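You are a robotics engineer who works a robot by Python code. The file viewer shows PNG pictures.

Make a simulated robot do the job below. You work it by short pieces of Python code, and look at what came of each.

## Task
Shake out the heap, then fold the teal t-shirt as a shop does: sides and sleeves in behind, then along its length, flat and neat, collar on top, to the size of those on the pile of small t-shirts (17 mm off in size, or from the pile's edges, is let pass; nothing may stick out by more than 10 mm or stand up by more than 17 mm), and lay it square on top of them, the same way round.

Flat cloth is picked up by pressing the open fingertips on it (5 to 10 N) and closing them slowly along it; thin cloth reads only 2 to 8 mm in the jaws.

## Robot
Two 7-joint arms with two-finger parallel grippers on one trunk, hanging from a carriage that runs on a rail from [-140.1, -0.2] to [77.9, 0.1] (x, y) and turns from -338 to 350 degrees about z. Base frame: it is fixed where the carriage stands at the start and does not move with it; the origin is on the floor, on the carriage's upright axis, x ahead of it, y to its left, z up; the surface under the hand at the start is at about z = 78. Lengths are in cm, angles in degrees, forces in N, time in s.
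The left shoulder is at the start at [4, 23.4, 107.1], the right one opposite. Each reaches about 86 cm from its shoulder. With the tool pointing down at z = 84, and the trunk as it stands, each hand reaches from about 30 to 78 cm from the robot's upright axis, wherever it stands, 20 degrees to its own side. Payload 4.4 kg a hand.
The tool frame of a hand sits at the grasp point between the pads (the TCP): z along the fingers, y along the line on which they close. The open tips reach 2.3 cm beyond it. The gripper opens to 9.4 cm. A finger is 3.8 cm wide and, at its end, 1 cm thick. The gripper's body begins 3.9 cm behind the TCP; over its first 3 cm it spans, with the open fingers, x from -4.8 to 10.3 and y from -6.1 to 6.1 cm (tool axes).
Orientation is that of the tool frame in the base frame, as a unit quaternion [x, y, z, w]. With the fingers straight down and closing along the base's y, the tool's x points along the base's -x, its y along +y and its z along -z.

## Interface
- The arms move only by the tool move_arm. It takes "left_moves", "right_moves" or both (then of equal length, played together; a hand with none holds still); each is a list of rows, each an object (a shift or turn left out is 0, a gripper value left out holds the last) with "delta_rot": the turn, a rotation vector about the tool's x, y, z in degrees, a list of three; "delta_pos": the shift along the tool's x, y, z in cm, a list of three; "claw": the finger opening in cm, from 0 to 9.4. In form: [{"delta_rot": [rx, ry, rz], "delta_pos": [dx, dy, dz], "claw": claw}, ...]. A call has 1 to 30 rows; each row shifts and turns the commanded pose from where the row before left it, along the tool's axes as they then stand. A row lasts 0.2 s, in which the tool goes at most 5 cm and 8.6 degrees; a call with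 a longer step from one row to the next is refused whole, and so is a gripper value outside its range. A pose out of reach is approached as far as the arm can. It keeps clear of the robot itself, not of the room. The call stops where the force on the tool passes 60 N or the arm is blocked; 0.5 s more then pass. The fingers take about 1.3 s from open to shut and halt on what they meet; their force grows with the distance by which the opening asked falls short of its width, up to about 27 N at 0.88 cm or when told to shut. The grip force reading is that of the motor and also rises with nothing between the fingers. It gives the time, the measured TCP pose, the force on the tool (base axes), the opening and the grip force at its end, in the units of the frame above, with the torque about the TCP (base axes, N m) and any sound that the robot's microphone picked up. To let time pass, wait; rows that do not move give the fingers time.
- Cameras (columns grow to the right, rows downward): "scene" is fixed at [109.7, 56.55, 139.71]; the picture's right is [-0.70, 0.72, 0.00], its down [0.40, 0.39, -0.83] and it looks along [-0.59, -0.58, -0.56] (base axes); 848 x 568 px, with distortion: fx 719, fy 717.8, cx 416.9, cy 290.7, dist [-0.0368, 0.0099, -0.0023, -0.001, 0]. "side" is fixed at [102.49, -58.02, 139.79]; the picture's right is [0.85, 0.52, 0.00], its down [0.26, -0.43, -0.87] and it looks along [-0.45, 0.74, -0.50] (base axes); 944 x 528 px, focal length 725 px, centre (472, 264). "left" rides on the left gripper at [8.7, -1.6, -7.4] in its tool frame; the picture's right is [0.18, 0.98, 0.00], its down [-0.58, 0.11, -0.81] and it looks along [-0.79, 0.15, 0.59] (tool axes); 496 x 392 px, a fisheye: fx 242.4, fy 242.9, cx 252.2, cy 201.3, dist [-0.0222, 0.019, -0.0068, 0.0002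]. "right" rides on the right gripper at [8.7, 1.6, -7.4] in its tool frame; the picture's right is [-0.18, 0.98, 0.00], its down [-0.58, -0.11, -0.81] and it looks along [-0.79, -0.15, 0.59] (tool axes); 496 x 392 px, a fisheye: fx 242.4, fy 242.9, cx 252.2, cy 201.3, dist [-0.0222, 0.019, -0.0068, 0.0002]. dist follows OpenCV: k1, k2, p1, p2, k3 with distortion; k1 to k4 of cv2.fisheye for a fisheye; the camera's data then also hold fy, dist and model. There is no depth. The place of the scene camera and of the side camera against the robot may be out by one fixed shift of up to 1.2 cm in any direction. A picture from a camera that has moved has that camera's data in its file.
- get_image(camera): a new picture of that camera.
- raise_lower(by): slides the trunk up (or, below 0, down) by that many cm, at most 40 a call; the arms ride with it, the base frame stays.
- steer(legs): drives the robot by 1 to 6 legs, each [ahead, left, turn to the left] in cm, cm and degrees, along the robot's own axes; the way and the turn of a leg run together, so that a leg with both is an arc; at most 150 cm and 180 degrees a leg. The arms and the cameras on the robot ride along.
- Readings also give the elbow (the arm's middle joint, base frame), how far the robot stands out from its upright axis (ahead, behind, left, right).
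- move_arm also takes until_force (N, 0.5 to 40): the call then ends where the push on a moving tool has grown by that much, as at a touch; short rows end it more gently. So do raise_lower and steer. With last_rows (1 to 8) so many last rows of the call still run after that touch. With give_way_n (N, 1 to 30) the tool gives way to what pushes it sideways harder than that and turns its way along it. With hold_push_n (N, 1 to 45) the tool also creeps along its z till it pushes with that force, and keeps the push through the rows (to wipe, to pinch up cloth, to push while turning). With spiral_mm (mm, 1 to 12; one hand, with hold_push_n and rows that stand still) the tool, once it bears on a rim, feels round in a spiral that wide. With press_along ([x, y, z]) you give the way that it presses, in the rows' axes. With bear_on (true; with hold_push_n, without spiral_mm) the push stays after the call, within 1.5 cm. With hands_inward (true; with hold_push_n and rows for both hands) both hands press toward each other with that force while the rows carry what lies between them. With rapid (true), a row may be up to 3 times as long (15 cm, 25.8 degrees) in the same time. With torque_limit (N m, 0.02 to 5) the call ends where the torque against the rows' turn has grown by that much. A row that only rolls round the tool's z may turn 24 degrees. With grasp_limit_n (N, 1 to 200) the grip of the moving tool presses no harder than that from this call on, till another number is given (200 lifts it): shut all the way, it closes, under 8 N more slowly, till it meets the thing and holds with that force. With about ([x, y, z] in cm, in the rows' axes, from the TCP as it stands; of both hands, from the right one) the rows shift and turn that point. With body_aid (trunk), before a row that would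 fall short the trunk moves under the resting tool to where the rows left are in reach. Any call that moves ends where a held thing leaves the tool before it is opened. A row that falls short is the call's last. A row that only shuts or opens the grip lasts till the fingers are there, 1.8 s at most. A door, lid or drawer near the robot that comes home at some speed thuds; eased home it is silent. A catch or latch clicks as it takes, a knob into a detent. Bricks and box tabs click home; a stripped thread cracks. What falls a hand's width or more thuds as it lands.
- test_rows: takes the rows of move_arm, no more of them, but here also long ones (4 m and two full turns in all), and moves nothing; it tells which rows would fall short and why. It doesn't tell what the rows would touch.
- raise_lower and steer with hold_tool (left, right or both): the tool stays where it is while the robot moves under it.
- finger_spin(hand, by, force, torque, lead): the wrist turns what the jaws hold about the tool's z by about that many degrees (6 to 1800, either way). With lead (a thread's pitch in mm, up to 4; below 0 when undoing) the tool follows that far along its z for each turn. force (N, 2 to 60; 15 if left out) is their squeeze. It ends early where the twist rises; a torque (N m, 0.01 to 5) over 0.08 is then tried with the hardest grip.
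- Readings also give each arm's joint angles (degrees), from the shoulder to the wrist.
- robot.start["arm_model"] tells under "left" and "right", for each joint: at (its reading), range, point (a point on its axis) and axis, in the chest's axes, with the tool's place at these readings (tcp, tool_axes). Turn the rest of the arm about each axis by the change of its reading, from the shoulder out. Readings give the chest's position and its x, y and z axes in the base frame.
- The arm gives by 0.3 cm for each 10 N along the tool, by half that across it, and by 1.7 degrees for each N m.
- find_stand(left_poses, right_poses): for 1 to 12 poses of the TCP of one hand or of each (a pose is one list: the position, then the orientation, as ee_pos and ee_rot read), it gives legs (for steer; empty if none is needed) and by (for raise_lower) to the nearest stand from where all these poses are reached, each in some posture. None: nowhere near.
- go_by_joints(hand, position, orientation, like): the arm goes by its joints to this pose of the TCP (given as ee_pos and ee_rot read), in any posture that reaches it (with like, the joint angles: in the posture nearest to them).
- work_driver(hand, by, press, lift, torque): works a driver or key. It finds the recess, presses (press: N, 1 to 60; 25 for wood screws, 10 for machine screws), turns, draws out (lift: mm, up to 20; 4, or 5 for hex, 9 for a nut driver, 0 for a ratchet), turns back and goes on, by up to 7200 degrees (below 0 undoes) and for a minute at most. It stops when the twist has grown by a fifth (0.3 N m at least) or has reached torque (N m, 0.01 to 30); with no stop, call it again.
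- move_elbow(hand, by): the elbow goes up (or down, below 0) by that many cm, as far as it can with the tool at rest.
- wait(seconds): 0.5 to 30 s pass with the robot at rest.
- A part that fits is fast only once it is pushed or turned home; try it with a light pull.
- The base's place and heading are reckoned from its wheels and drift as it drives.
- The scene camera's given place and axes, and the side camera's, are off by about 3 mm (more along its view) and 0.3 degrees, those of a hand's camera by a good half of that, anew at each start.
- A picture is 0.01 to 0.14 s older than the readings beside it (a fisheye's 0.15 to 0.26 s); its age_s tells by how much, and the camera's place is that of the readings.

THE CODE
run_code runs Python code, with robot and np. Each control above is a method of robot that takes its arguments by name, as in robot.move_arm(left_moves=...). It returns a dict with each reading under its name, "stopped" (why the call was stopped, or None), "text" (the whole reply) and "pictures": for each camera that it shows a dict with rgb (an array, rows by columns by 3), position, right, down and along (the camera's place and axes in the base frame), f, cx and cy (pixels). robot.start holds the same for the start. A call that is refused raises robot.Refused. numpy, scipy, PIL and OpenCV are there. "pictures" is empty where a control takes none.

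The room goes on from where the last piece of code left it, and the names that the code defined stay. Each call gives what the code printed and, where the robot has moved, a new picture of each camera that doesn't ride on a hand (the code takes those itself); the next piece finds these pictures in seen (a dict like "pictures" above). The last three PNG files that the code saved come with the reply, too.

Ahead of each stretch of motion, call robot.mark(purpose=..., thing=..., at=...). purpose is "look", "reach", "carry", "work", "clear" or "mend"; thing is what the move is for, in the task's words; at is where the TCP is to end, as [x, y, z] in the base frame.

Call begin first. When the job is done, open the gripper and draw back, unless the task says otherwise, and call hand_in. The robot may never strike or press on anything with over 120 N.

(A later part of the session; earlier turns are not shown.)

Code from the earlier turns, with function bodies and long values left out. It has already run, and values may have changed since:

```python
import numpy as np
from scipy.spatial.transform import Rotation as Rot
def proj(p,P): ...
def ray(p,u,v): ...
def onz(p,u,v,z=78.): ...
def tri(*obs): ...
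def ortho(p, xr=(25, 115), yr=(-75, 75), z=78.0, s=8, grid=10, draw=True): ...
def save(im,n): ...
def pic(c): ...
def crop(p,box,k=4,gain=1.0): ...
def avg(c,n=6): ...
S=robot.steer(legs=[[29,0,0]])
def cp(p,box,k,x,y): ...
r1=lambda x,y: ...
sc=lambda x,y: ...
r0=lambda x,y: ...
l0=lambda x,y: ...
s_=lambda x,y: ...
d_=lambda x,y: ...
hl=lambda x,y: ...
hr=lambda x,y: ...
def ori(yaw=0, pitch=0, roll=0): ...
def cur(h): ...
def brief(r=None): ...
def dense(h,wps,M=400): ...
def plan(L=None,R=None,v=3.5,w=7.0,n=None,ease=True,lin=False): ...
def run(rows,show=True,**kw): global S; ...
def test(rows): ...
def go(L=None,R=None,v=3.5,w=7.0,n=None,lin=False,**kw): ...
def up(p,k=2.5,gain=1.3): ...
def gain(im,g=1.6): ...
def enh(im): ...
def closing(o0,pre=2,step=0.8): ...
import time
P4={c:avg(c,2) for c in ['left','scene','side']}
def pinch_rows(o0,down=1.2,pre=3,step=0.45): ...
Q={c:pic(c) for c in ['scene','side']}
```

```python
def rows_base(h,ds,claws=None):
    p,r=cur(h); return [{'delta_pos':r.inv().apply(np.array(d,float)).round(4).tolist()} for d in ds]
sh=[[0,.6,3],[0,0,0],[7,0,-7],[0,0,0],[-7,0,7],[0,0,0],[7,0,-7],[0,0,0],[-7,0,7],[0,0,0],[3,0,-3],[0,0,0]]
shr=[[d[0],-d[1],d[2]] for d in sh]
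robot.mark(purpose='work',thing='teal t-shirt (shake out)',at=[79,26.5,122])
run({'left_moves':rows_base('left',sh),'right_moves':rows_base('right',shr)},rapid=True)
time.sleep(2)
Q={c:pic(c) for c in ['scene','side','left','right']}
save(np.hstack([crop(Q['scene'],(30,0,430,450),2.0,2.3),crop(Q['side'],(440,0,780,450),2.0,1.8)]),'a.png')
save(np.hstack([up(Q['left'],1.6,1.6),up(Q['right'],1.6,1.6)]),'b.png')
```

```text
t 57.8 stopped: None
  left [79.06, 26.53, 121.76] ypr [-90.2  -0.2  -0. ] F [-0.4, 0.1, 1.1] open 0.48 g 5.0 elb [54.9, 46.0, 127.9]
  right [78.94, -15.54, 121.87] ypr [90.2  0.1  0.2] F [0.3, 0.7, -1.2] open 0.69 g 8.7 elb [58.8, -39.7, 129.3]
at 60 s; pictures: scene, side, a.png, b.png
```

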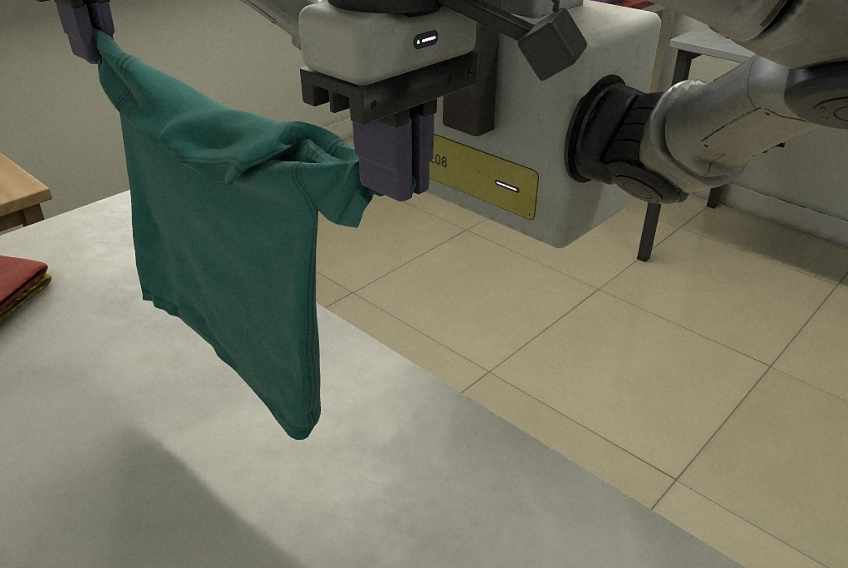

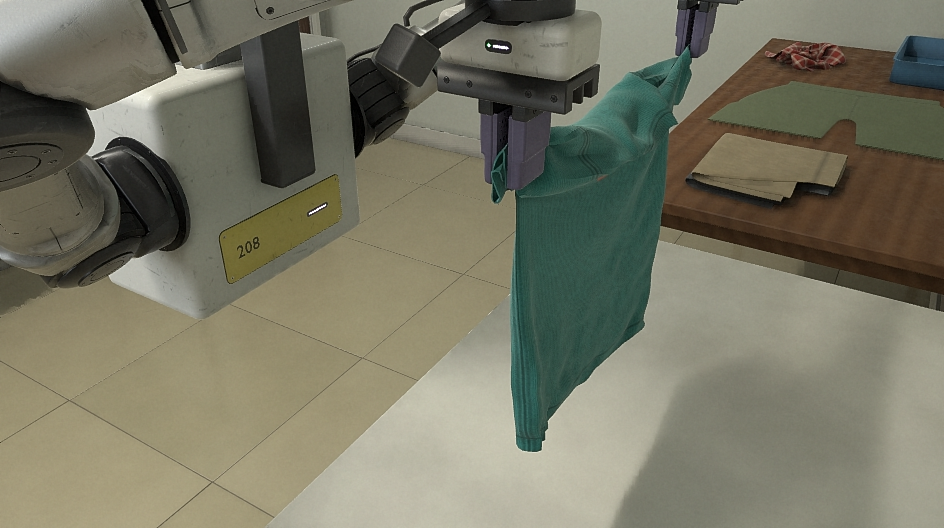

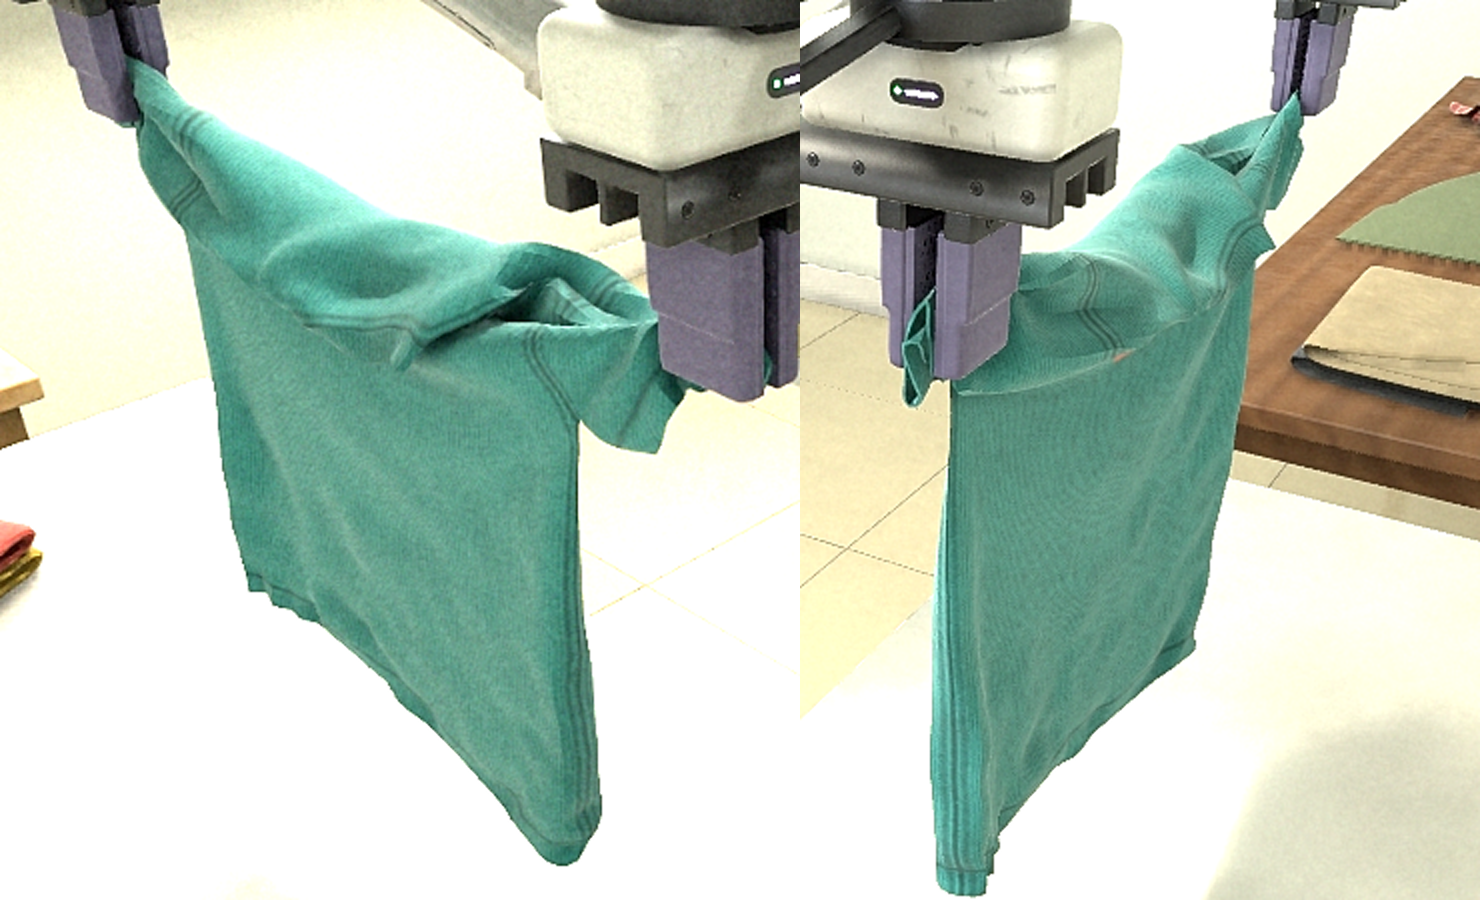

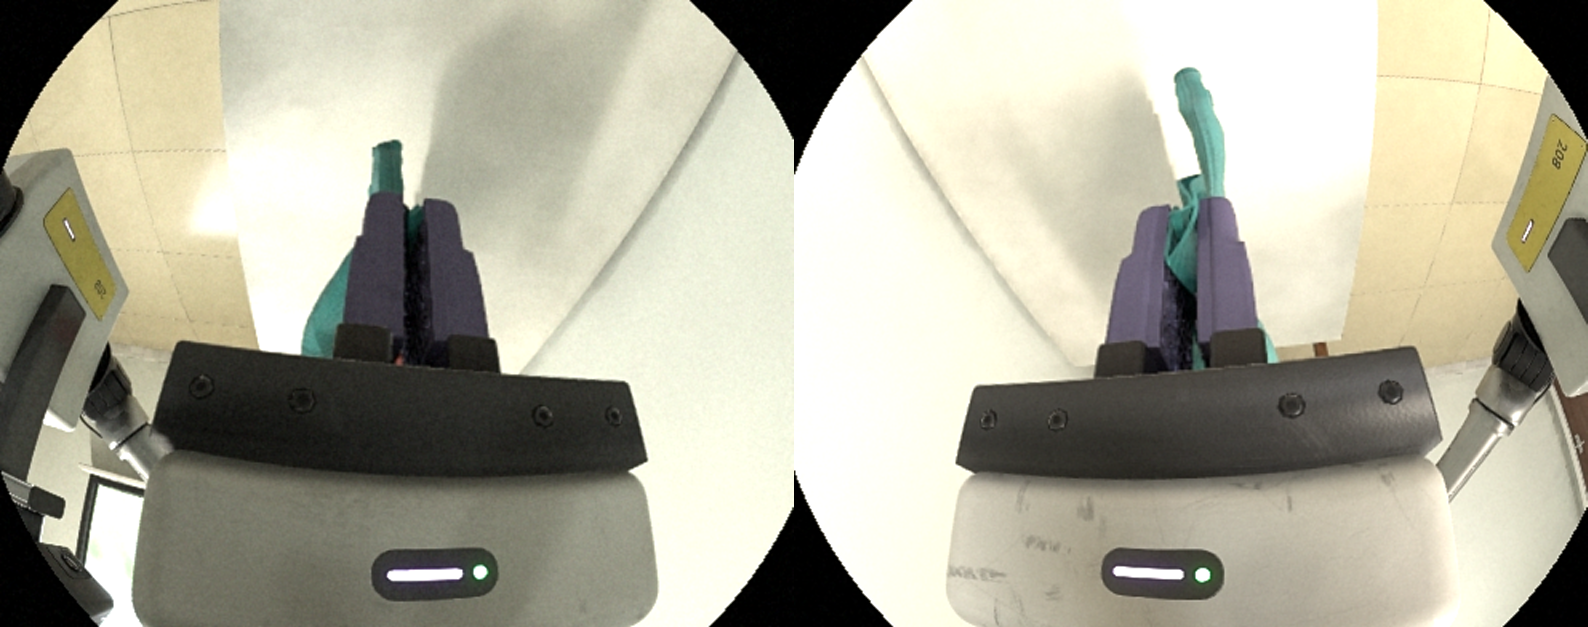

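```python
print(S['left_joint angles'],S['right_joint angles'],S['trunk travel left (down, up)'])
Q={c:pic(c) for c in ['scene','side']}
print(tri((Q['scene'],146,299),(Q['side'],530,450)),tri((Q['scene'],300,438),(Q['side'],643,329)))
def pose(p,r): return list(map(float,p))+r.as_quat().tolist()
r=robot.find_stand(left_poses=[pose([104,32,117],ori(-180)),pose([104,-8,82],ori(-180))],right_poses=[pose([62,32,117],ori(0)),pose([62,-8,82],ori(0))])
print(r['text'])
r=robot.find_stand(left_poses=[pose([106,25,117],ori(-180)),pose([106,-8,82],ori(-180))],right_poses=[pose([64,25,117],ori(0)),pose([64,-8,82],ori(0))])
print(r['text'])
```

```text
[135.8, 41.5, -108.7, 86.5, 122.6, -105.0, -46.5] [132.0, 30.4, -102.5, 85.3, 125.3, -102.6, -35.3] [-20.8, 56.2]
(array([ 82.07, -13.87,  92.01]), [0.53, 0.53]) (array([82.4 , 14.33, 89.07]), [0.05, 0.05])
legs: [[29.82, 0.09, 0.0], [0.0, 0.0, -60.0]]
by: 40.0
legs: [[29.82, 0.09, 0.0], [0.0, 0.0, -60.0]]
by: 40.0
at 61 s; pictures: scene, side
```

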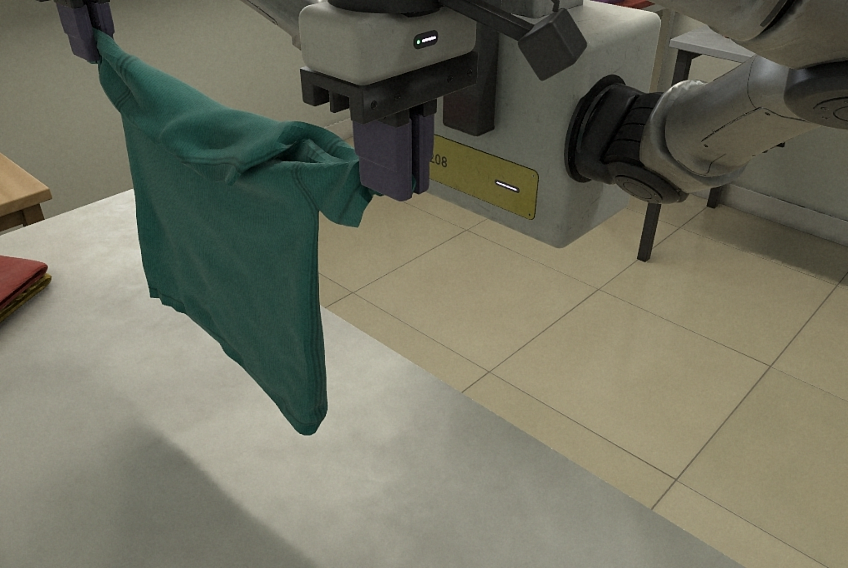

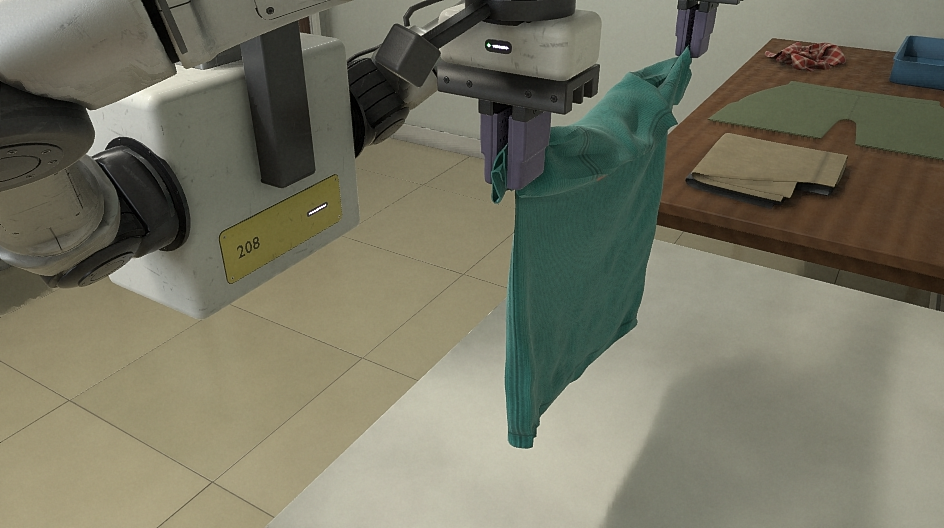

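```python
from scipy.optimize import least_squares
AM=robot.start['arm_model']
def rod(a,t):
    K=np.array([[0,-a[2],a[1]],[a[2],0,-a[0]],[-a[1],a[0],0]]);return np.eye(3)+np.sin(t)*K+(1-np.cos(t))*K@K
AMn={h:dict(at=np.array(AM[h]['at']),pt=np.array(AM[h]['point']),ax=np.array(AM[h]['axis'])/np.linalg.norm(AM[h]['axis'],axis=1)[:,None],tcp=np.array(AM[h]['tcp']),T=np.array(AM[h]['tool_axes']).T,rg=np.array(AM[h]['range'])) for h in('left','right')}
def fk(h,q):
    m=AMn[h];Rm=np.eye(3);t=np.zeros(3);pts=[];axs=[]
    for i in range(7):
        pts.append(Rm@m['pt'][i]+t);axs.append(Rm@m['ax'][i])
        Ri=rod(m['ax'][i],np.radians(q[i]-m['at'][i]));t=Rm@(m['pt'][i]-Ri@m['pt'][i])+t;Rm=Rm@Ri
    return Rm@m['tcp']+t,Rm@m['T'],np.array(pts),np.array(axs)
def ik(h,p,R,stand,q0=None,margin=4):
    x,psi,z=stand;Rz=Rot.from_euler('z',psi,degrees=True).as_matrix()
    pc=Rz.T@(np.array(p,float)-[x,0,z]);Rc=Rz.T@R.as_matrix()
    m=AMn[h];lo=m['rg'][:,0]+margin;hi=m['rg'][:,1]-margin
    q=np.clip(np.array(S[h+'_joint angles'] if q0 is None else q0,float),lo,hi)
    for it in range(80):
        a,b,pts,axs=fk(h,q)
        e=np.r_[pc-a,Rot.from_matrix(Rc@b.T).as_rotvec()*30]
        if np.linalg.norm(e)<.05: break
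        J=np.vstack([np.cross(axs,a-pts).T,axs.T*30])
        w=np.ones(7)
        for k in range(3):
            Jw=J*w;dq=w*(Jw.T@np.linalg.solve(Jw@Jw.T+4*np.eye(6),e))
            blk=((q<=lo+1e-6)&(dq<0))|((q>=hi-1e-6)&(dq>0))
            if not blk.any(): break
            w[blk]=0
        dq=np.degrees(dq);dq*=min(1,15/(np.abs(dq).max()+1e-9));q=np.clip(q+dq,lo,hi)
    return q,float(np.linalg.norm(e)),(Rz@pts.T).T+[x,0,z]
print(fk('left',S['left_joint angles'])[0]+S['chest position'],S['left_ee_pos'])
def chk(stand,items):
    out=[]
    for h,p,R in items:
        q,e,pts=ik(h,p,R,stand);out.append(round(e,1))
    return out
items=[('left',[105,26,113],ori(-180)),('left',[105,-6,82],ori(-180)),('right',[63,26,113],ori(0)),('right',[63,-6,82],ori(0))]
for st in [(29,0,107),(38,0,107),(42,0,107),(38,-20,107),(38,-30,107),(29,-45,107),(38,-20,115),(38,-30,115)]:
    print(st,chk(st,items))
for h,p,R in items: print(h,ik(h,p,R,(38,-25,107))[0].round())
```

```text
[ 79.08702138  26.53270751 121.78429918] [79.06, 26.53, 121.76]
(29, 0, 107) [4.9, 7.6, 1.6, 0.0]
(38, 0, 107) [0.0, 0.0, 1.9, 1.3]
(42, 0, 107) [0.0, 0.0, 2.7, 3.8]
(38, -20, 107) [0.0, 0.0, 10.0, 0.0]
(38, -30, 107) [0.0, 0.0, 10.9, 0.0]
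(29, -45, 107) [2.5, 0.0, 17.6, 0.0]
(38, -20, 115) [0.0, 0.0, 12.2, 0.0]
(38, -30, 115) [0.0, 0.0, 14.6, 0.0]
left [ 128.   65. -108.   79.  102. -109. -141.]
left [  94.   31. -113.   73.   99.  -71. -115.]
right [153. -19. -84.  90. 145. -63.  83.]
right [ 120.  -13. -126.  128.   91.  -39.  105.]
at 61 s; pictures: none, as the robot has not moved
```

```python
for st in [(38,0,107),(40,5,107),(40,10,107),(38,-10,107),(36,0,107),(38,0,112),(38,0,102)]:
    print(st)
    for xc in (84,):
        print('  R hi',[chk(st,[('right',[xc-21,y,112],ori(0))])[0] for y in (12,16,20,24,28)],'R lo',[chk(st,[('right',[xc-21,y,82],ori(0))])[0] for y in (0,-6,-12,-18)],
          'L hi',[chk(st,[('left',[xc+21,y,112],ori(-180))])[0] for y in (12,20,28)],'L lo',[chk(st,[('left',[xc+21,y,82],ori(-180))])[0] for y in (0,-6,-12,-18)])
print(ik('right',[63,20,112],ori(0),(38,0,107)))
print(ik('right',[63,-10,82],ori(0),(38,0,107)))
```

```text
(38, 0, 107)
  R hi [0.0, 0.0, 0.0, 0.0, 4.3] R lo [0.0, 1.3, 4.2, 6.0] L hi [0.0, 0.0, 0.0] L lo [0.0, 0.0, 2.5, 5.8]
(40, 5, 107)
  R hi [0.0, 0.0, 0.0, 0.0, 1.8] R lo [0.2, 4.1, 7.2, 9.3] L hi [0.0, 0.0, 0.0] L lo [0.0, 0.4, 3.5, 7.4]
(40, 10, 107)
  R hi [0.0, 0.0, 0.0, 0.0, 0.0] R lo [1.6, 5.6, 8.9, 11.0] L hi [0.0, 0.0, 0.0] L lo [0.1, 2.8, 6.3, 10.4]
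(38, -10, 107)
  R hi [0.0, 0.0, 0.3, 5.2, 9.5] R lo [0.0, 0.0, 0.9, 2.6] L hi [0.0, 0.0, 0.0] L lo [0.0, 0.0, 0.0, 1.8]
(36, 0, 107)
  R hi [0.0, 0.0, 0.0, 0.0, 4.0] R lo [0.0, 0.0, 2.7, 4.4] L hi [0.0, 0.0, 0.0] L lo [0.0, 1.6, 4.0, 7.1]
(38, 0, 112)
  R hi [0.0, 0.0, 0.0, 0.5, 5.7] R lo [0.0, 0.0, 2.3, 4.0] L hi [0.0, 0.0, 0.0] L lo [0.0, 0.6, 3.2, 6.4]
(38, 0, 102)
  R hi [0.0, 0.0, 0.0, 0.0, 3.9] R lo [0.0, 2.3, 5.3, 7.2] L hi [0.0, 0.0, 0.0] L lo [0.0, 0.0, 2.2, 5.5]
(array([ 154.0052497 ,  -15.18684883, -105.51721322,   93.41266744,
        156.98468881,  -66.72302475,   83.46615803]), 0.014236387936395227, array([[ 42.        , -16.14      , 107.        ],
       [ 42.        , -23.43      , 107.        ],
       [ 46.75675412, -20.4868072 , 116.75200012],
       [ 58.24606824, -10.71885434, 138.41397044],
       [ 60.68088619,  -0.22038341, 136.9389553 ],
       [ 62.99623467,  19.97576478, 128.19902054],
       [ 63.00021399,  19.98246581, 122.69901698]]))
(array([ 113.3916104 ,   12.21187183, -134.46695029,  140.        ,
         78.50607672,  -47.74791746,  121.83044565]), 3.3203772434887426, array([[ 42.        , -16.14      , 107.        ],
       [ 42.        , -23.43      , 107.        ],
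       [ 52.08529176, -25.81121945, 111.35973439],
       [ 76.89671678, -29.18069008, 119.70827058],
       [ 75.32827798, -21.57682241, 112.08966859],
       [ 66.05143103,  -8.06552585,  97.22303898],
       [ 65.81499382,  -8.20932544,  91.72999619]]))
at 61 s; pictures: none, as the robot has not moved
```

```python
robot.mark(purpose='carry',thing='teal t-shirt (lay it front down)',at=[87,26.5,122])
S=robot.steer(legs=[[8,0,0]]);brief();print(S['chest position'])
def pair(c,ang,z,half=21,pitch=0):
    # ang: turn of the pair about z from (left at +y)
    d=np.array([-np.sin(np.radians(ang)),np.cos(np.radians(ang))])*half
    return ([c[0]+d[0],c[1]+d[1],z],ori(-90+ang,pitch)),([c[0]-d[0],c[1]-d[1],z],ori(90+ang,pitch))
W=[pair((86,12),-30,119),pair((85,19),-60,116,pitch=-3),pair((84.5,23),-90,113,pitch=-6)]
rows1=plan(L=[w[0] for w in W],R=[w[1] for w in W],v=4,w=7)
W+= [pair((84.5,14),-90,104,pitch=-8),pair((84.5,-4),-90,90,pitch=-10),pair((84.5,-6),-90,82,pitch=-10)]
rows=plan(L=[w[0] for w in W],R=[w[1] for w in W],v=4,w=8);print(len(rows['left_moves']))
test(rows)
```

```text
t 62.6 stopped: None
  left [86.99, 26.61, 121.77] ypr [-90.2  -0.2  -0. ] F [0.1, -1.2, 1.2] open 0.48 g 4.7 elb [62.8, 46.1, 127.9]
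  right [86.88, -15.46, 121.9] ypr [90.2  0.1  0.1] F [0.9, 2.2, 0.1] open 0.69 g 8.3 elb [66.8, -39.6, 129.3]
[37.15, 0.1, 107.1]
26
every row is in reach
at 63 s; pictures: scene, side
```

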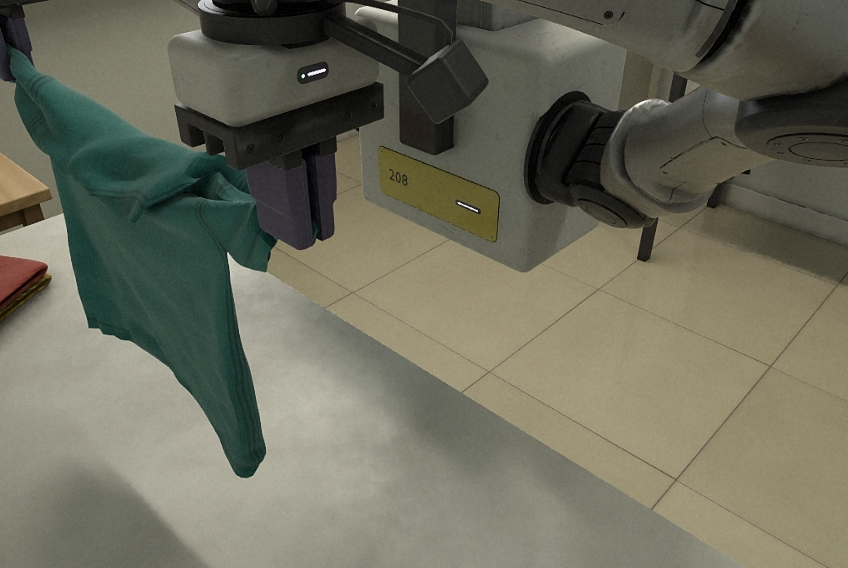

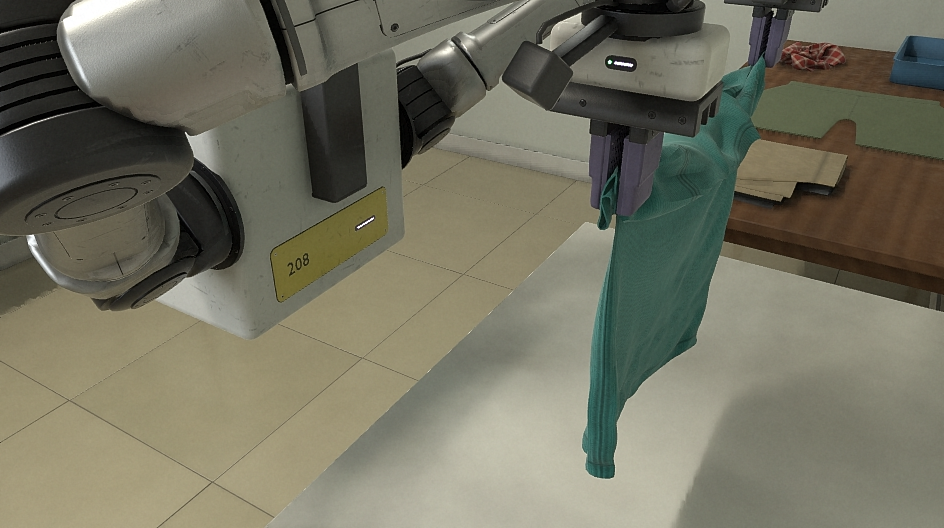

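```python
W=[]
for t in np.linspace(0,1,7)[1:]:
    W.append(pair((86.95-2.45*t,5.6+18*t),-90*t,121.8-7.3*t,half=20.9,pitch=-6*t))
W+=[pair((84.5,13.5),-90,106.5,half=20.9,pitch=-8),pair((84.5,-5),-90,91,half=20.9,pitch=-10)]
rows=plan(L=[w[0] for w in W],R=[w[1] for w in W],v=4,w=8);print(len(rows['left_moves']))
def simrows(h,rws):
    p,r=cur(h);o=[]
    for x in rws:
        p=p+r.apply(x.get('delta_pos',[0,0,0]));r=r*Rot.from_rotvec(x.get('delta_rot',[0,0,0]),degrees=True);o.append(p)
    return np.array(o)
print(np.linalg.norm(simrows('left',rows['left_moves'])-simrows('right',rows['right_moves']),axis=1).round(1))
r=robot.test_rows(**rows);print(r['text'])
if 'every row is in reach' in r['text']:
    robot.mark(purpose='carry',thing='teal t-shirt (lay it front down)',at=[105.4,-5,91])
    run(rows)
    Q={c:pic(c) for c in ['scene','side','left','right']}
    save(np.hstack([up(Q['left'],1.6,1.6),up(Q['right'],1.6,1.6)]),'b.png')
```

```text
24
[42.  41.9 41.8 41.8 41.8 41.8 41.8 41.8 41.8 41.8 41.9 41.6 41.7 41.8
 41.8 41.8 41.8 41.8 41.8 41.8 41.8 41.8 41.8 41.8]
right hand would fall short: row 13, 14 (row 13: the arm would meet the robot's body; short by 1.4 cm and 2.0 degrees; another posture of the arm reaches the last pose; with body_aid the robot looks for a place from which the rows are in reach)
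at 65 s; pictures: scene, side
```

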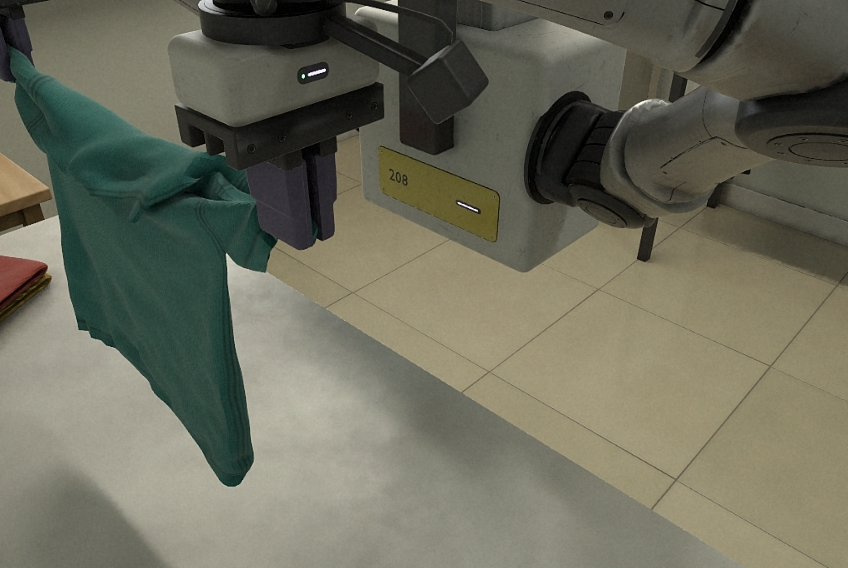

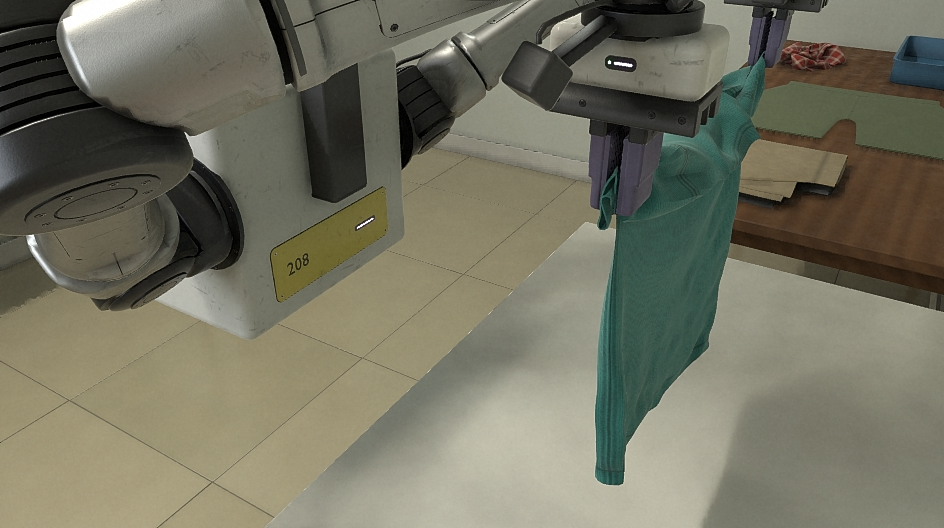

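```python
W=[]
for t in np.linspace(0,1,7)[1:]:
    W.append(pair((86.95-1.95*t,5.6+16*t),-90*t,121.8-8.3*t,half=20.9,pitch=-6*t))
W+=[pair((85,12),-90,105.5,half=20.9,pitch=-8),pair((84.7,-6),-90,91,half=20.9,pitch=-10)]
rows=plan(L=[w[0] for w in W],R=[w[1] for w in W],v=4,w=8);print(len(rows['left_moves']))
r=robot.test_rows(**rows);print(r['text'])
if 'every row is in reach' in r['text']:
    robot.mark(purpose='carry',thing='teal t-shirt (lay it front down)',at=[105.6,-6,91])
    run(rows)
    Q={c:pic(c) for c in ['scene','side','left','right']}
    save(np.hstack([up(Q['left'],1.6,1.6),up(Q['right'],1.6,1.6)]),'b.png')
```

```text
23
right hand would fall short: row 13 (row 13: the arm would meet the other arm; short by 1.3 cm and 3.0 degrees; another posture of the arm reaches the last pose; with body_aid the robot looks for a place from which the rows are in reach)
at 65 s; pictures: scene, side
```

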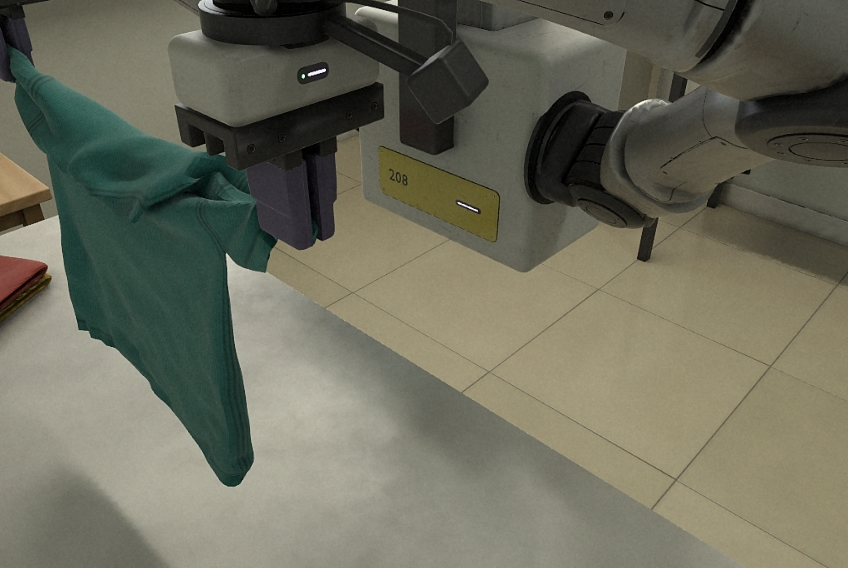

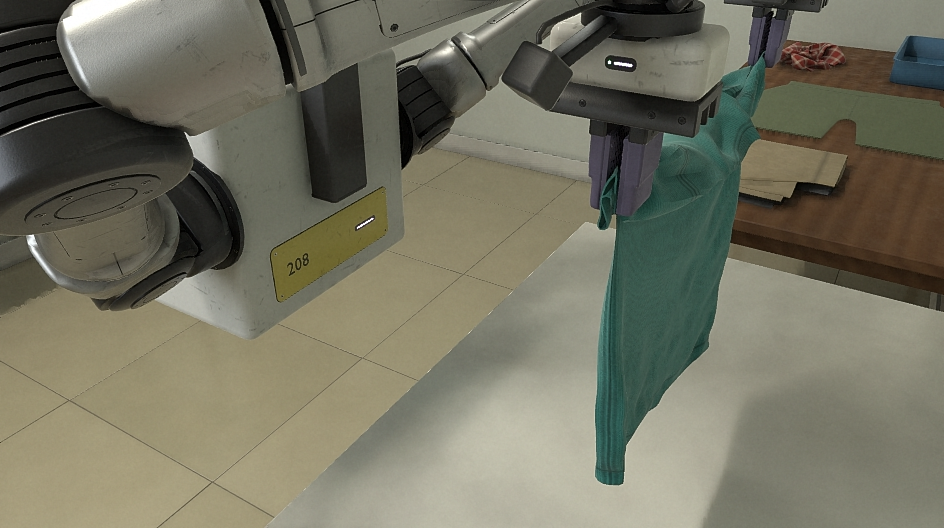

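```python
def laypath(y0,ang,xc=85):
    W=[]
    for t in np.linspace(0,1,7)[1:]:
        W.append(pair((86.95-(86.95-xc)*t,5.6+(y0-5.6)*t),ang*t,121.8-8.3*t,half=20.9,pitch=-6*t))
    d=np.array([np.cos(np.radians(ang)),np.sin(np.radians(ang))]);c=np.array([xc,y0])
    W+=[pair(c+9.5*d,ang,105.5,half=20.9,pitch=-8),pair(c+27.5*d,ang,91,half=20.9,pitch=-10)]
    return W
for y0,ang,xc in [(20,-90,85),(19,-90,84.5),(18,-90,84.5),(17,-90,84)]:
    W=laypath(y0,ang,xc);rows=plan(L=[w[0] for w in W],R=[w[1] for w in W],v=4,w=8)
    r=robot.test_rows(**rows);print(y0,r['text'])
    if 'every row is in reach' in r['text']:
        robot.mark(purpose='carry',thing='teal t-shirt (lay it front down)',at=list(map(float,W[-1][0][0])))
        run(rows)
        Q={c:pic(c) for c in ['scene','side','left','right']}
        save(np.hstack([up(Q['left'],1.6,1.6),up(Q['right'],1.6,1.6)]),'b.png');break
```

```text
20 right hand would fall short: row 13 (row 13: the arm would meet the other arm; short by 0.5 cm and 1.0 degrees; another posture of the arm reaches the last pose; with body_aid the robot looks for a place from which the rows are in reach)
19 every row is in reach
t 70.5 stopped: None
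  left [105.42, -8.49, 91.05] ypr [179.7 -10.   -0. ] F [-0.5, -0.5, 2.2] open 0.48 g 5.2 elb [76.8, 11.5, 108.6]
  right [63.63, -8.43, 91.01] ypr [ 0.1 -9.9 -0.1] F [1.9, 1.3, -1.0] open 0.69 g 8.1 elb [71.5, -34.1, 126.6]
at 71 s; pictures: scene, side, b.png
```

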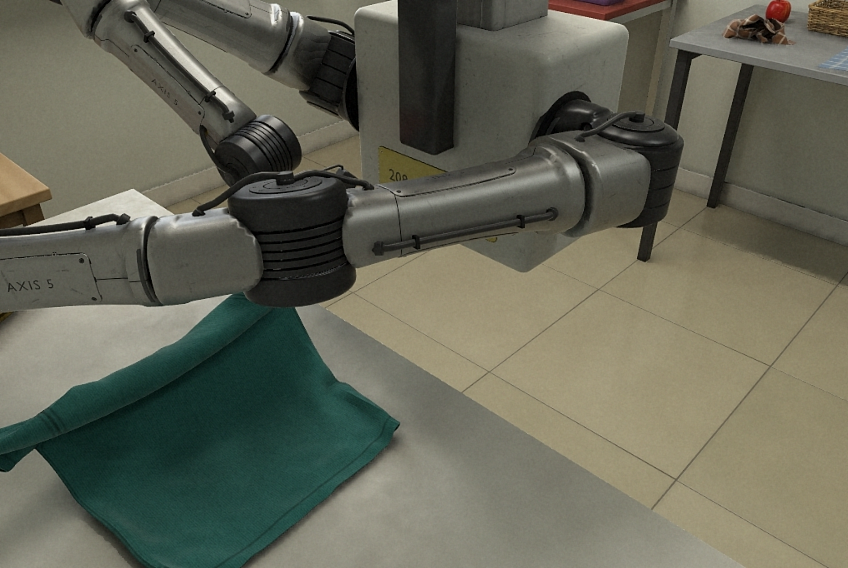

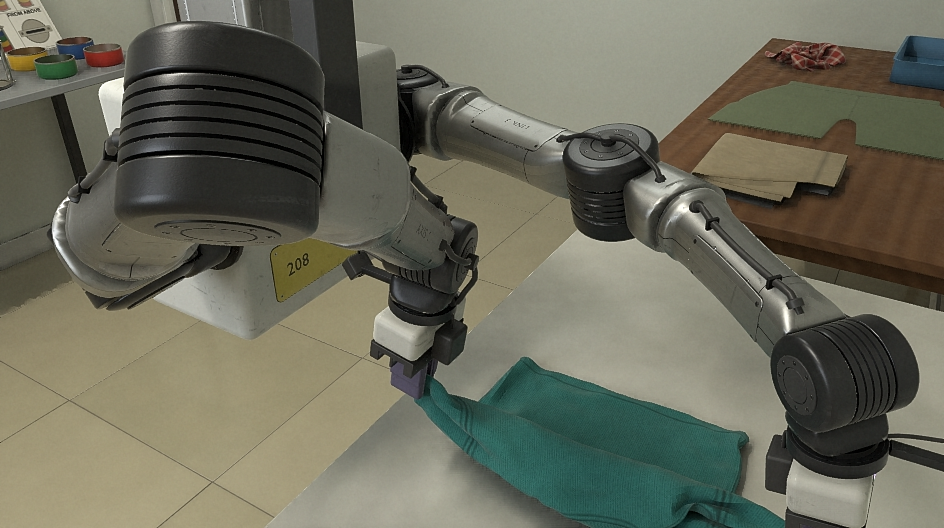

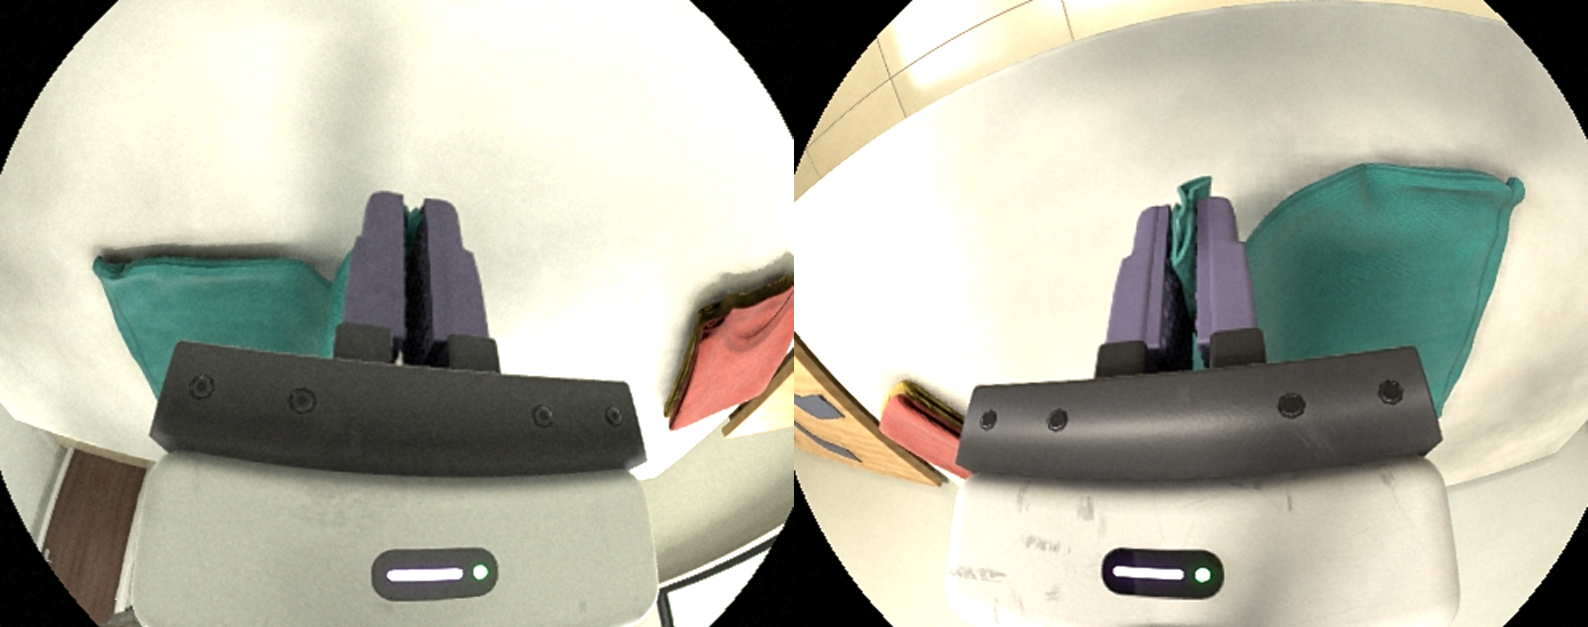

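```python
Q={c:avg(c,2) for c in ['scene','side','left','right']}
for P in ([85,-9,88],[85,-10,79],[85,-6,79],[85,-14,82],[75,-10,84],[75,-10,80],[70,-9,87]): print(P,proj(Q['side'],P).round(),proj(Q['right'],P).round(),proj(Q['left'],P).round())
save(crop(Q['side'],(400,340,800,528),3.5,1.7),'a.png')
save(gain(ortho(Q['scene'],xr=(60,110),yr=(-25,30),z=79,s=14,grid=5),1.7),'b.png')
```

```text
[85, -9, 88] [583. 465.] [279. 300.] [226. 298.]
[85, -10, 79] [572. 536.] [270. 243.] [235. 240.]
[85, -6, 79] [588. 509.] [297. 241.] [207. 238.]
[85, -14, 82] [557. 544.] [242. 263.] [263. 260.]
[75, -10, 84] [488. 462.] [259. 226.] [227. 300.]
[75, -10, 80] [487. 489.] [259. 199.] [228. 279.]
[70, -9, 87] [452. 417.] [261. 213.] [219. 324.]
at 72 s; pictures: a.png, b.png
```

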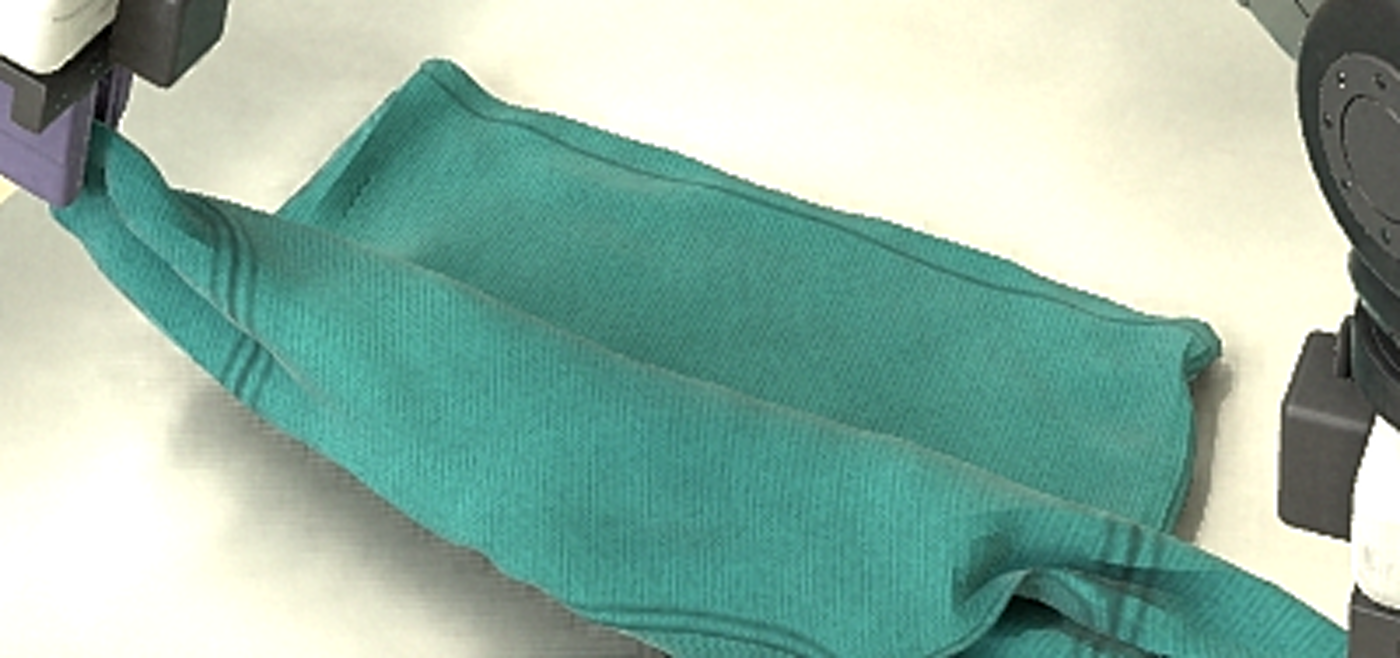

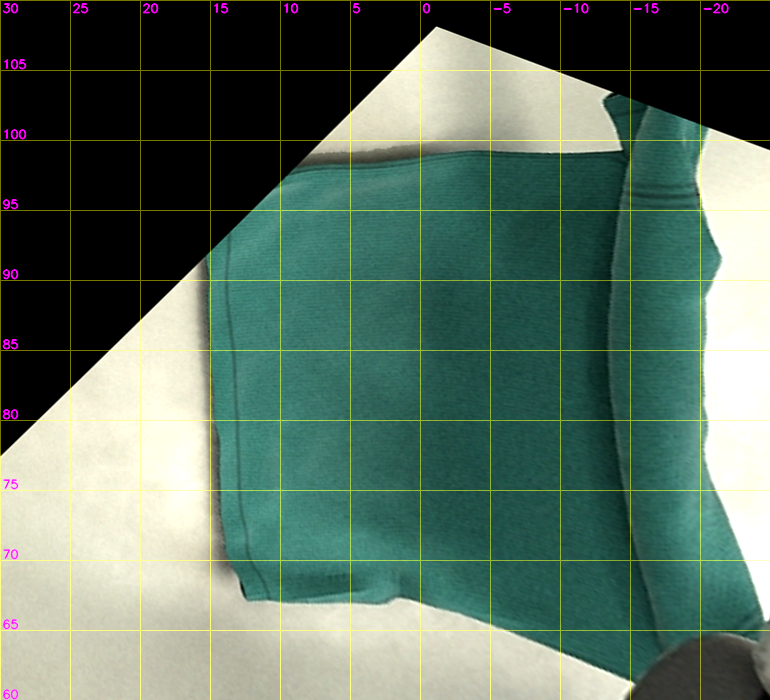

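```python
W=[pair((84.5,-7.6),-90,88.3,half=20.9,pitch=-10),pair((84.5,-2.5),-90,84.5,half=20.9,pitch=-10),pair((84.5,2.5),-90,82,half=20.9,pitch=-10)]
rows=plan(L=[w[0] for w in W],R=[w[1] for w in W],v=2)
r=robot.test_rows(**rows);print(r['text'])
if 'every row is in reach' in r['text']:
    robot.mark(purpose='work',thing='teal t-shirt (spread out)',at=list(map(float,W[-1][0][0])))
    run(rows)
    Q={c:pic(c) for c in ['scene','side','left','right']}
    save(np.hstack([up(Q['left'],1.6,1.6),up(Q['right'],1.6,1.6)]),'b.png')
    save(np.hstack([gain(ortho(Q[c],xr=(58,112),yr=(-25,25),z=79,s=14,grid=5),1.7) for c in('scene','side')]),'a.png')
```

```text
every row is in reach
t 74.7 stopped: None
  left [105.4, 2.38, 82.05] ypr [-179.7  -10.     0. ] F [-1.1, -0.6, 1.9] open 0.48 g 4.9 elb [78.8, 23.3, 106.3]
  right [63.57, 2.49, 82.06] ypr [ -0.3 -10.2   0.1] F [1.6, 0.1, -0.9] open 0.69 g 8.2 elb [76.4, -19.8, 119.8]
at 75 s; pictures: scene, side, b.png, a.png
```

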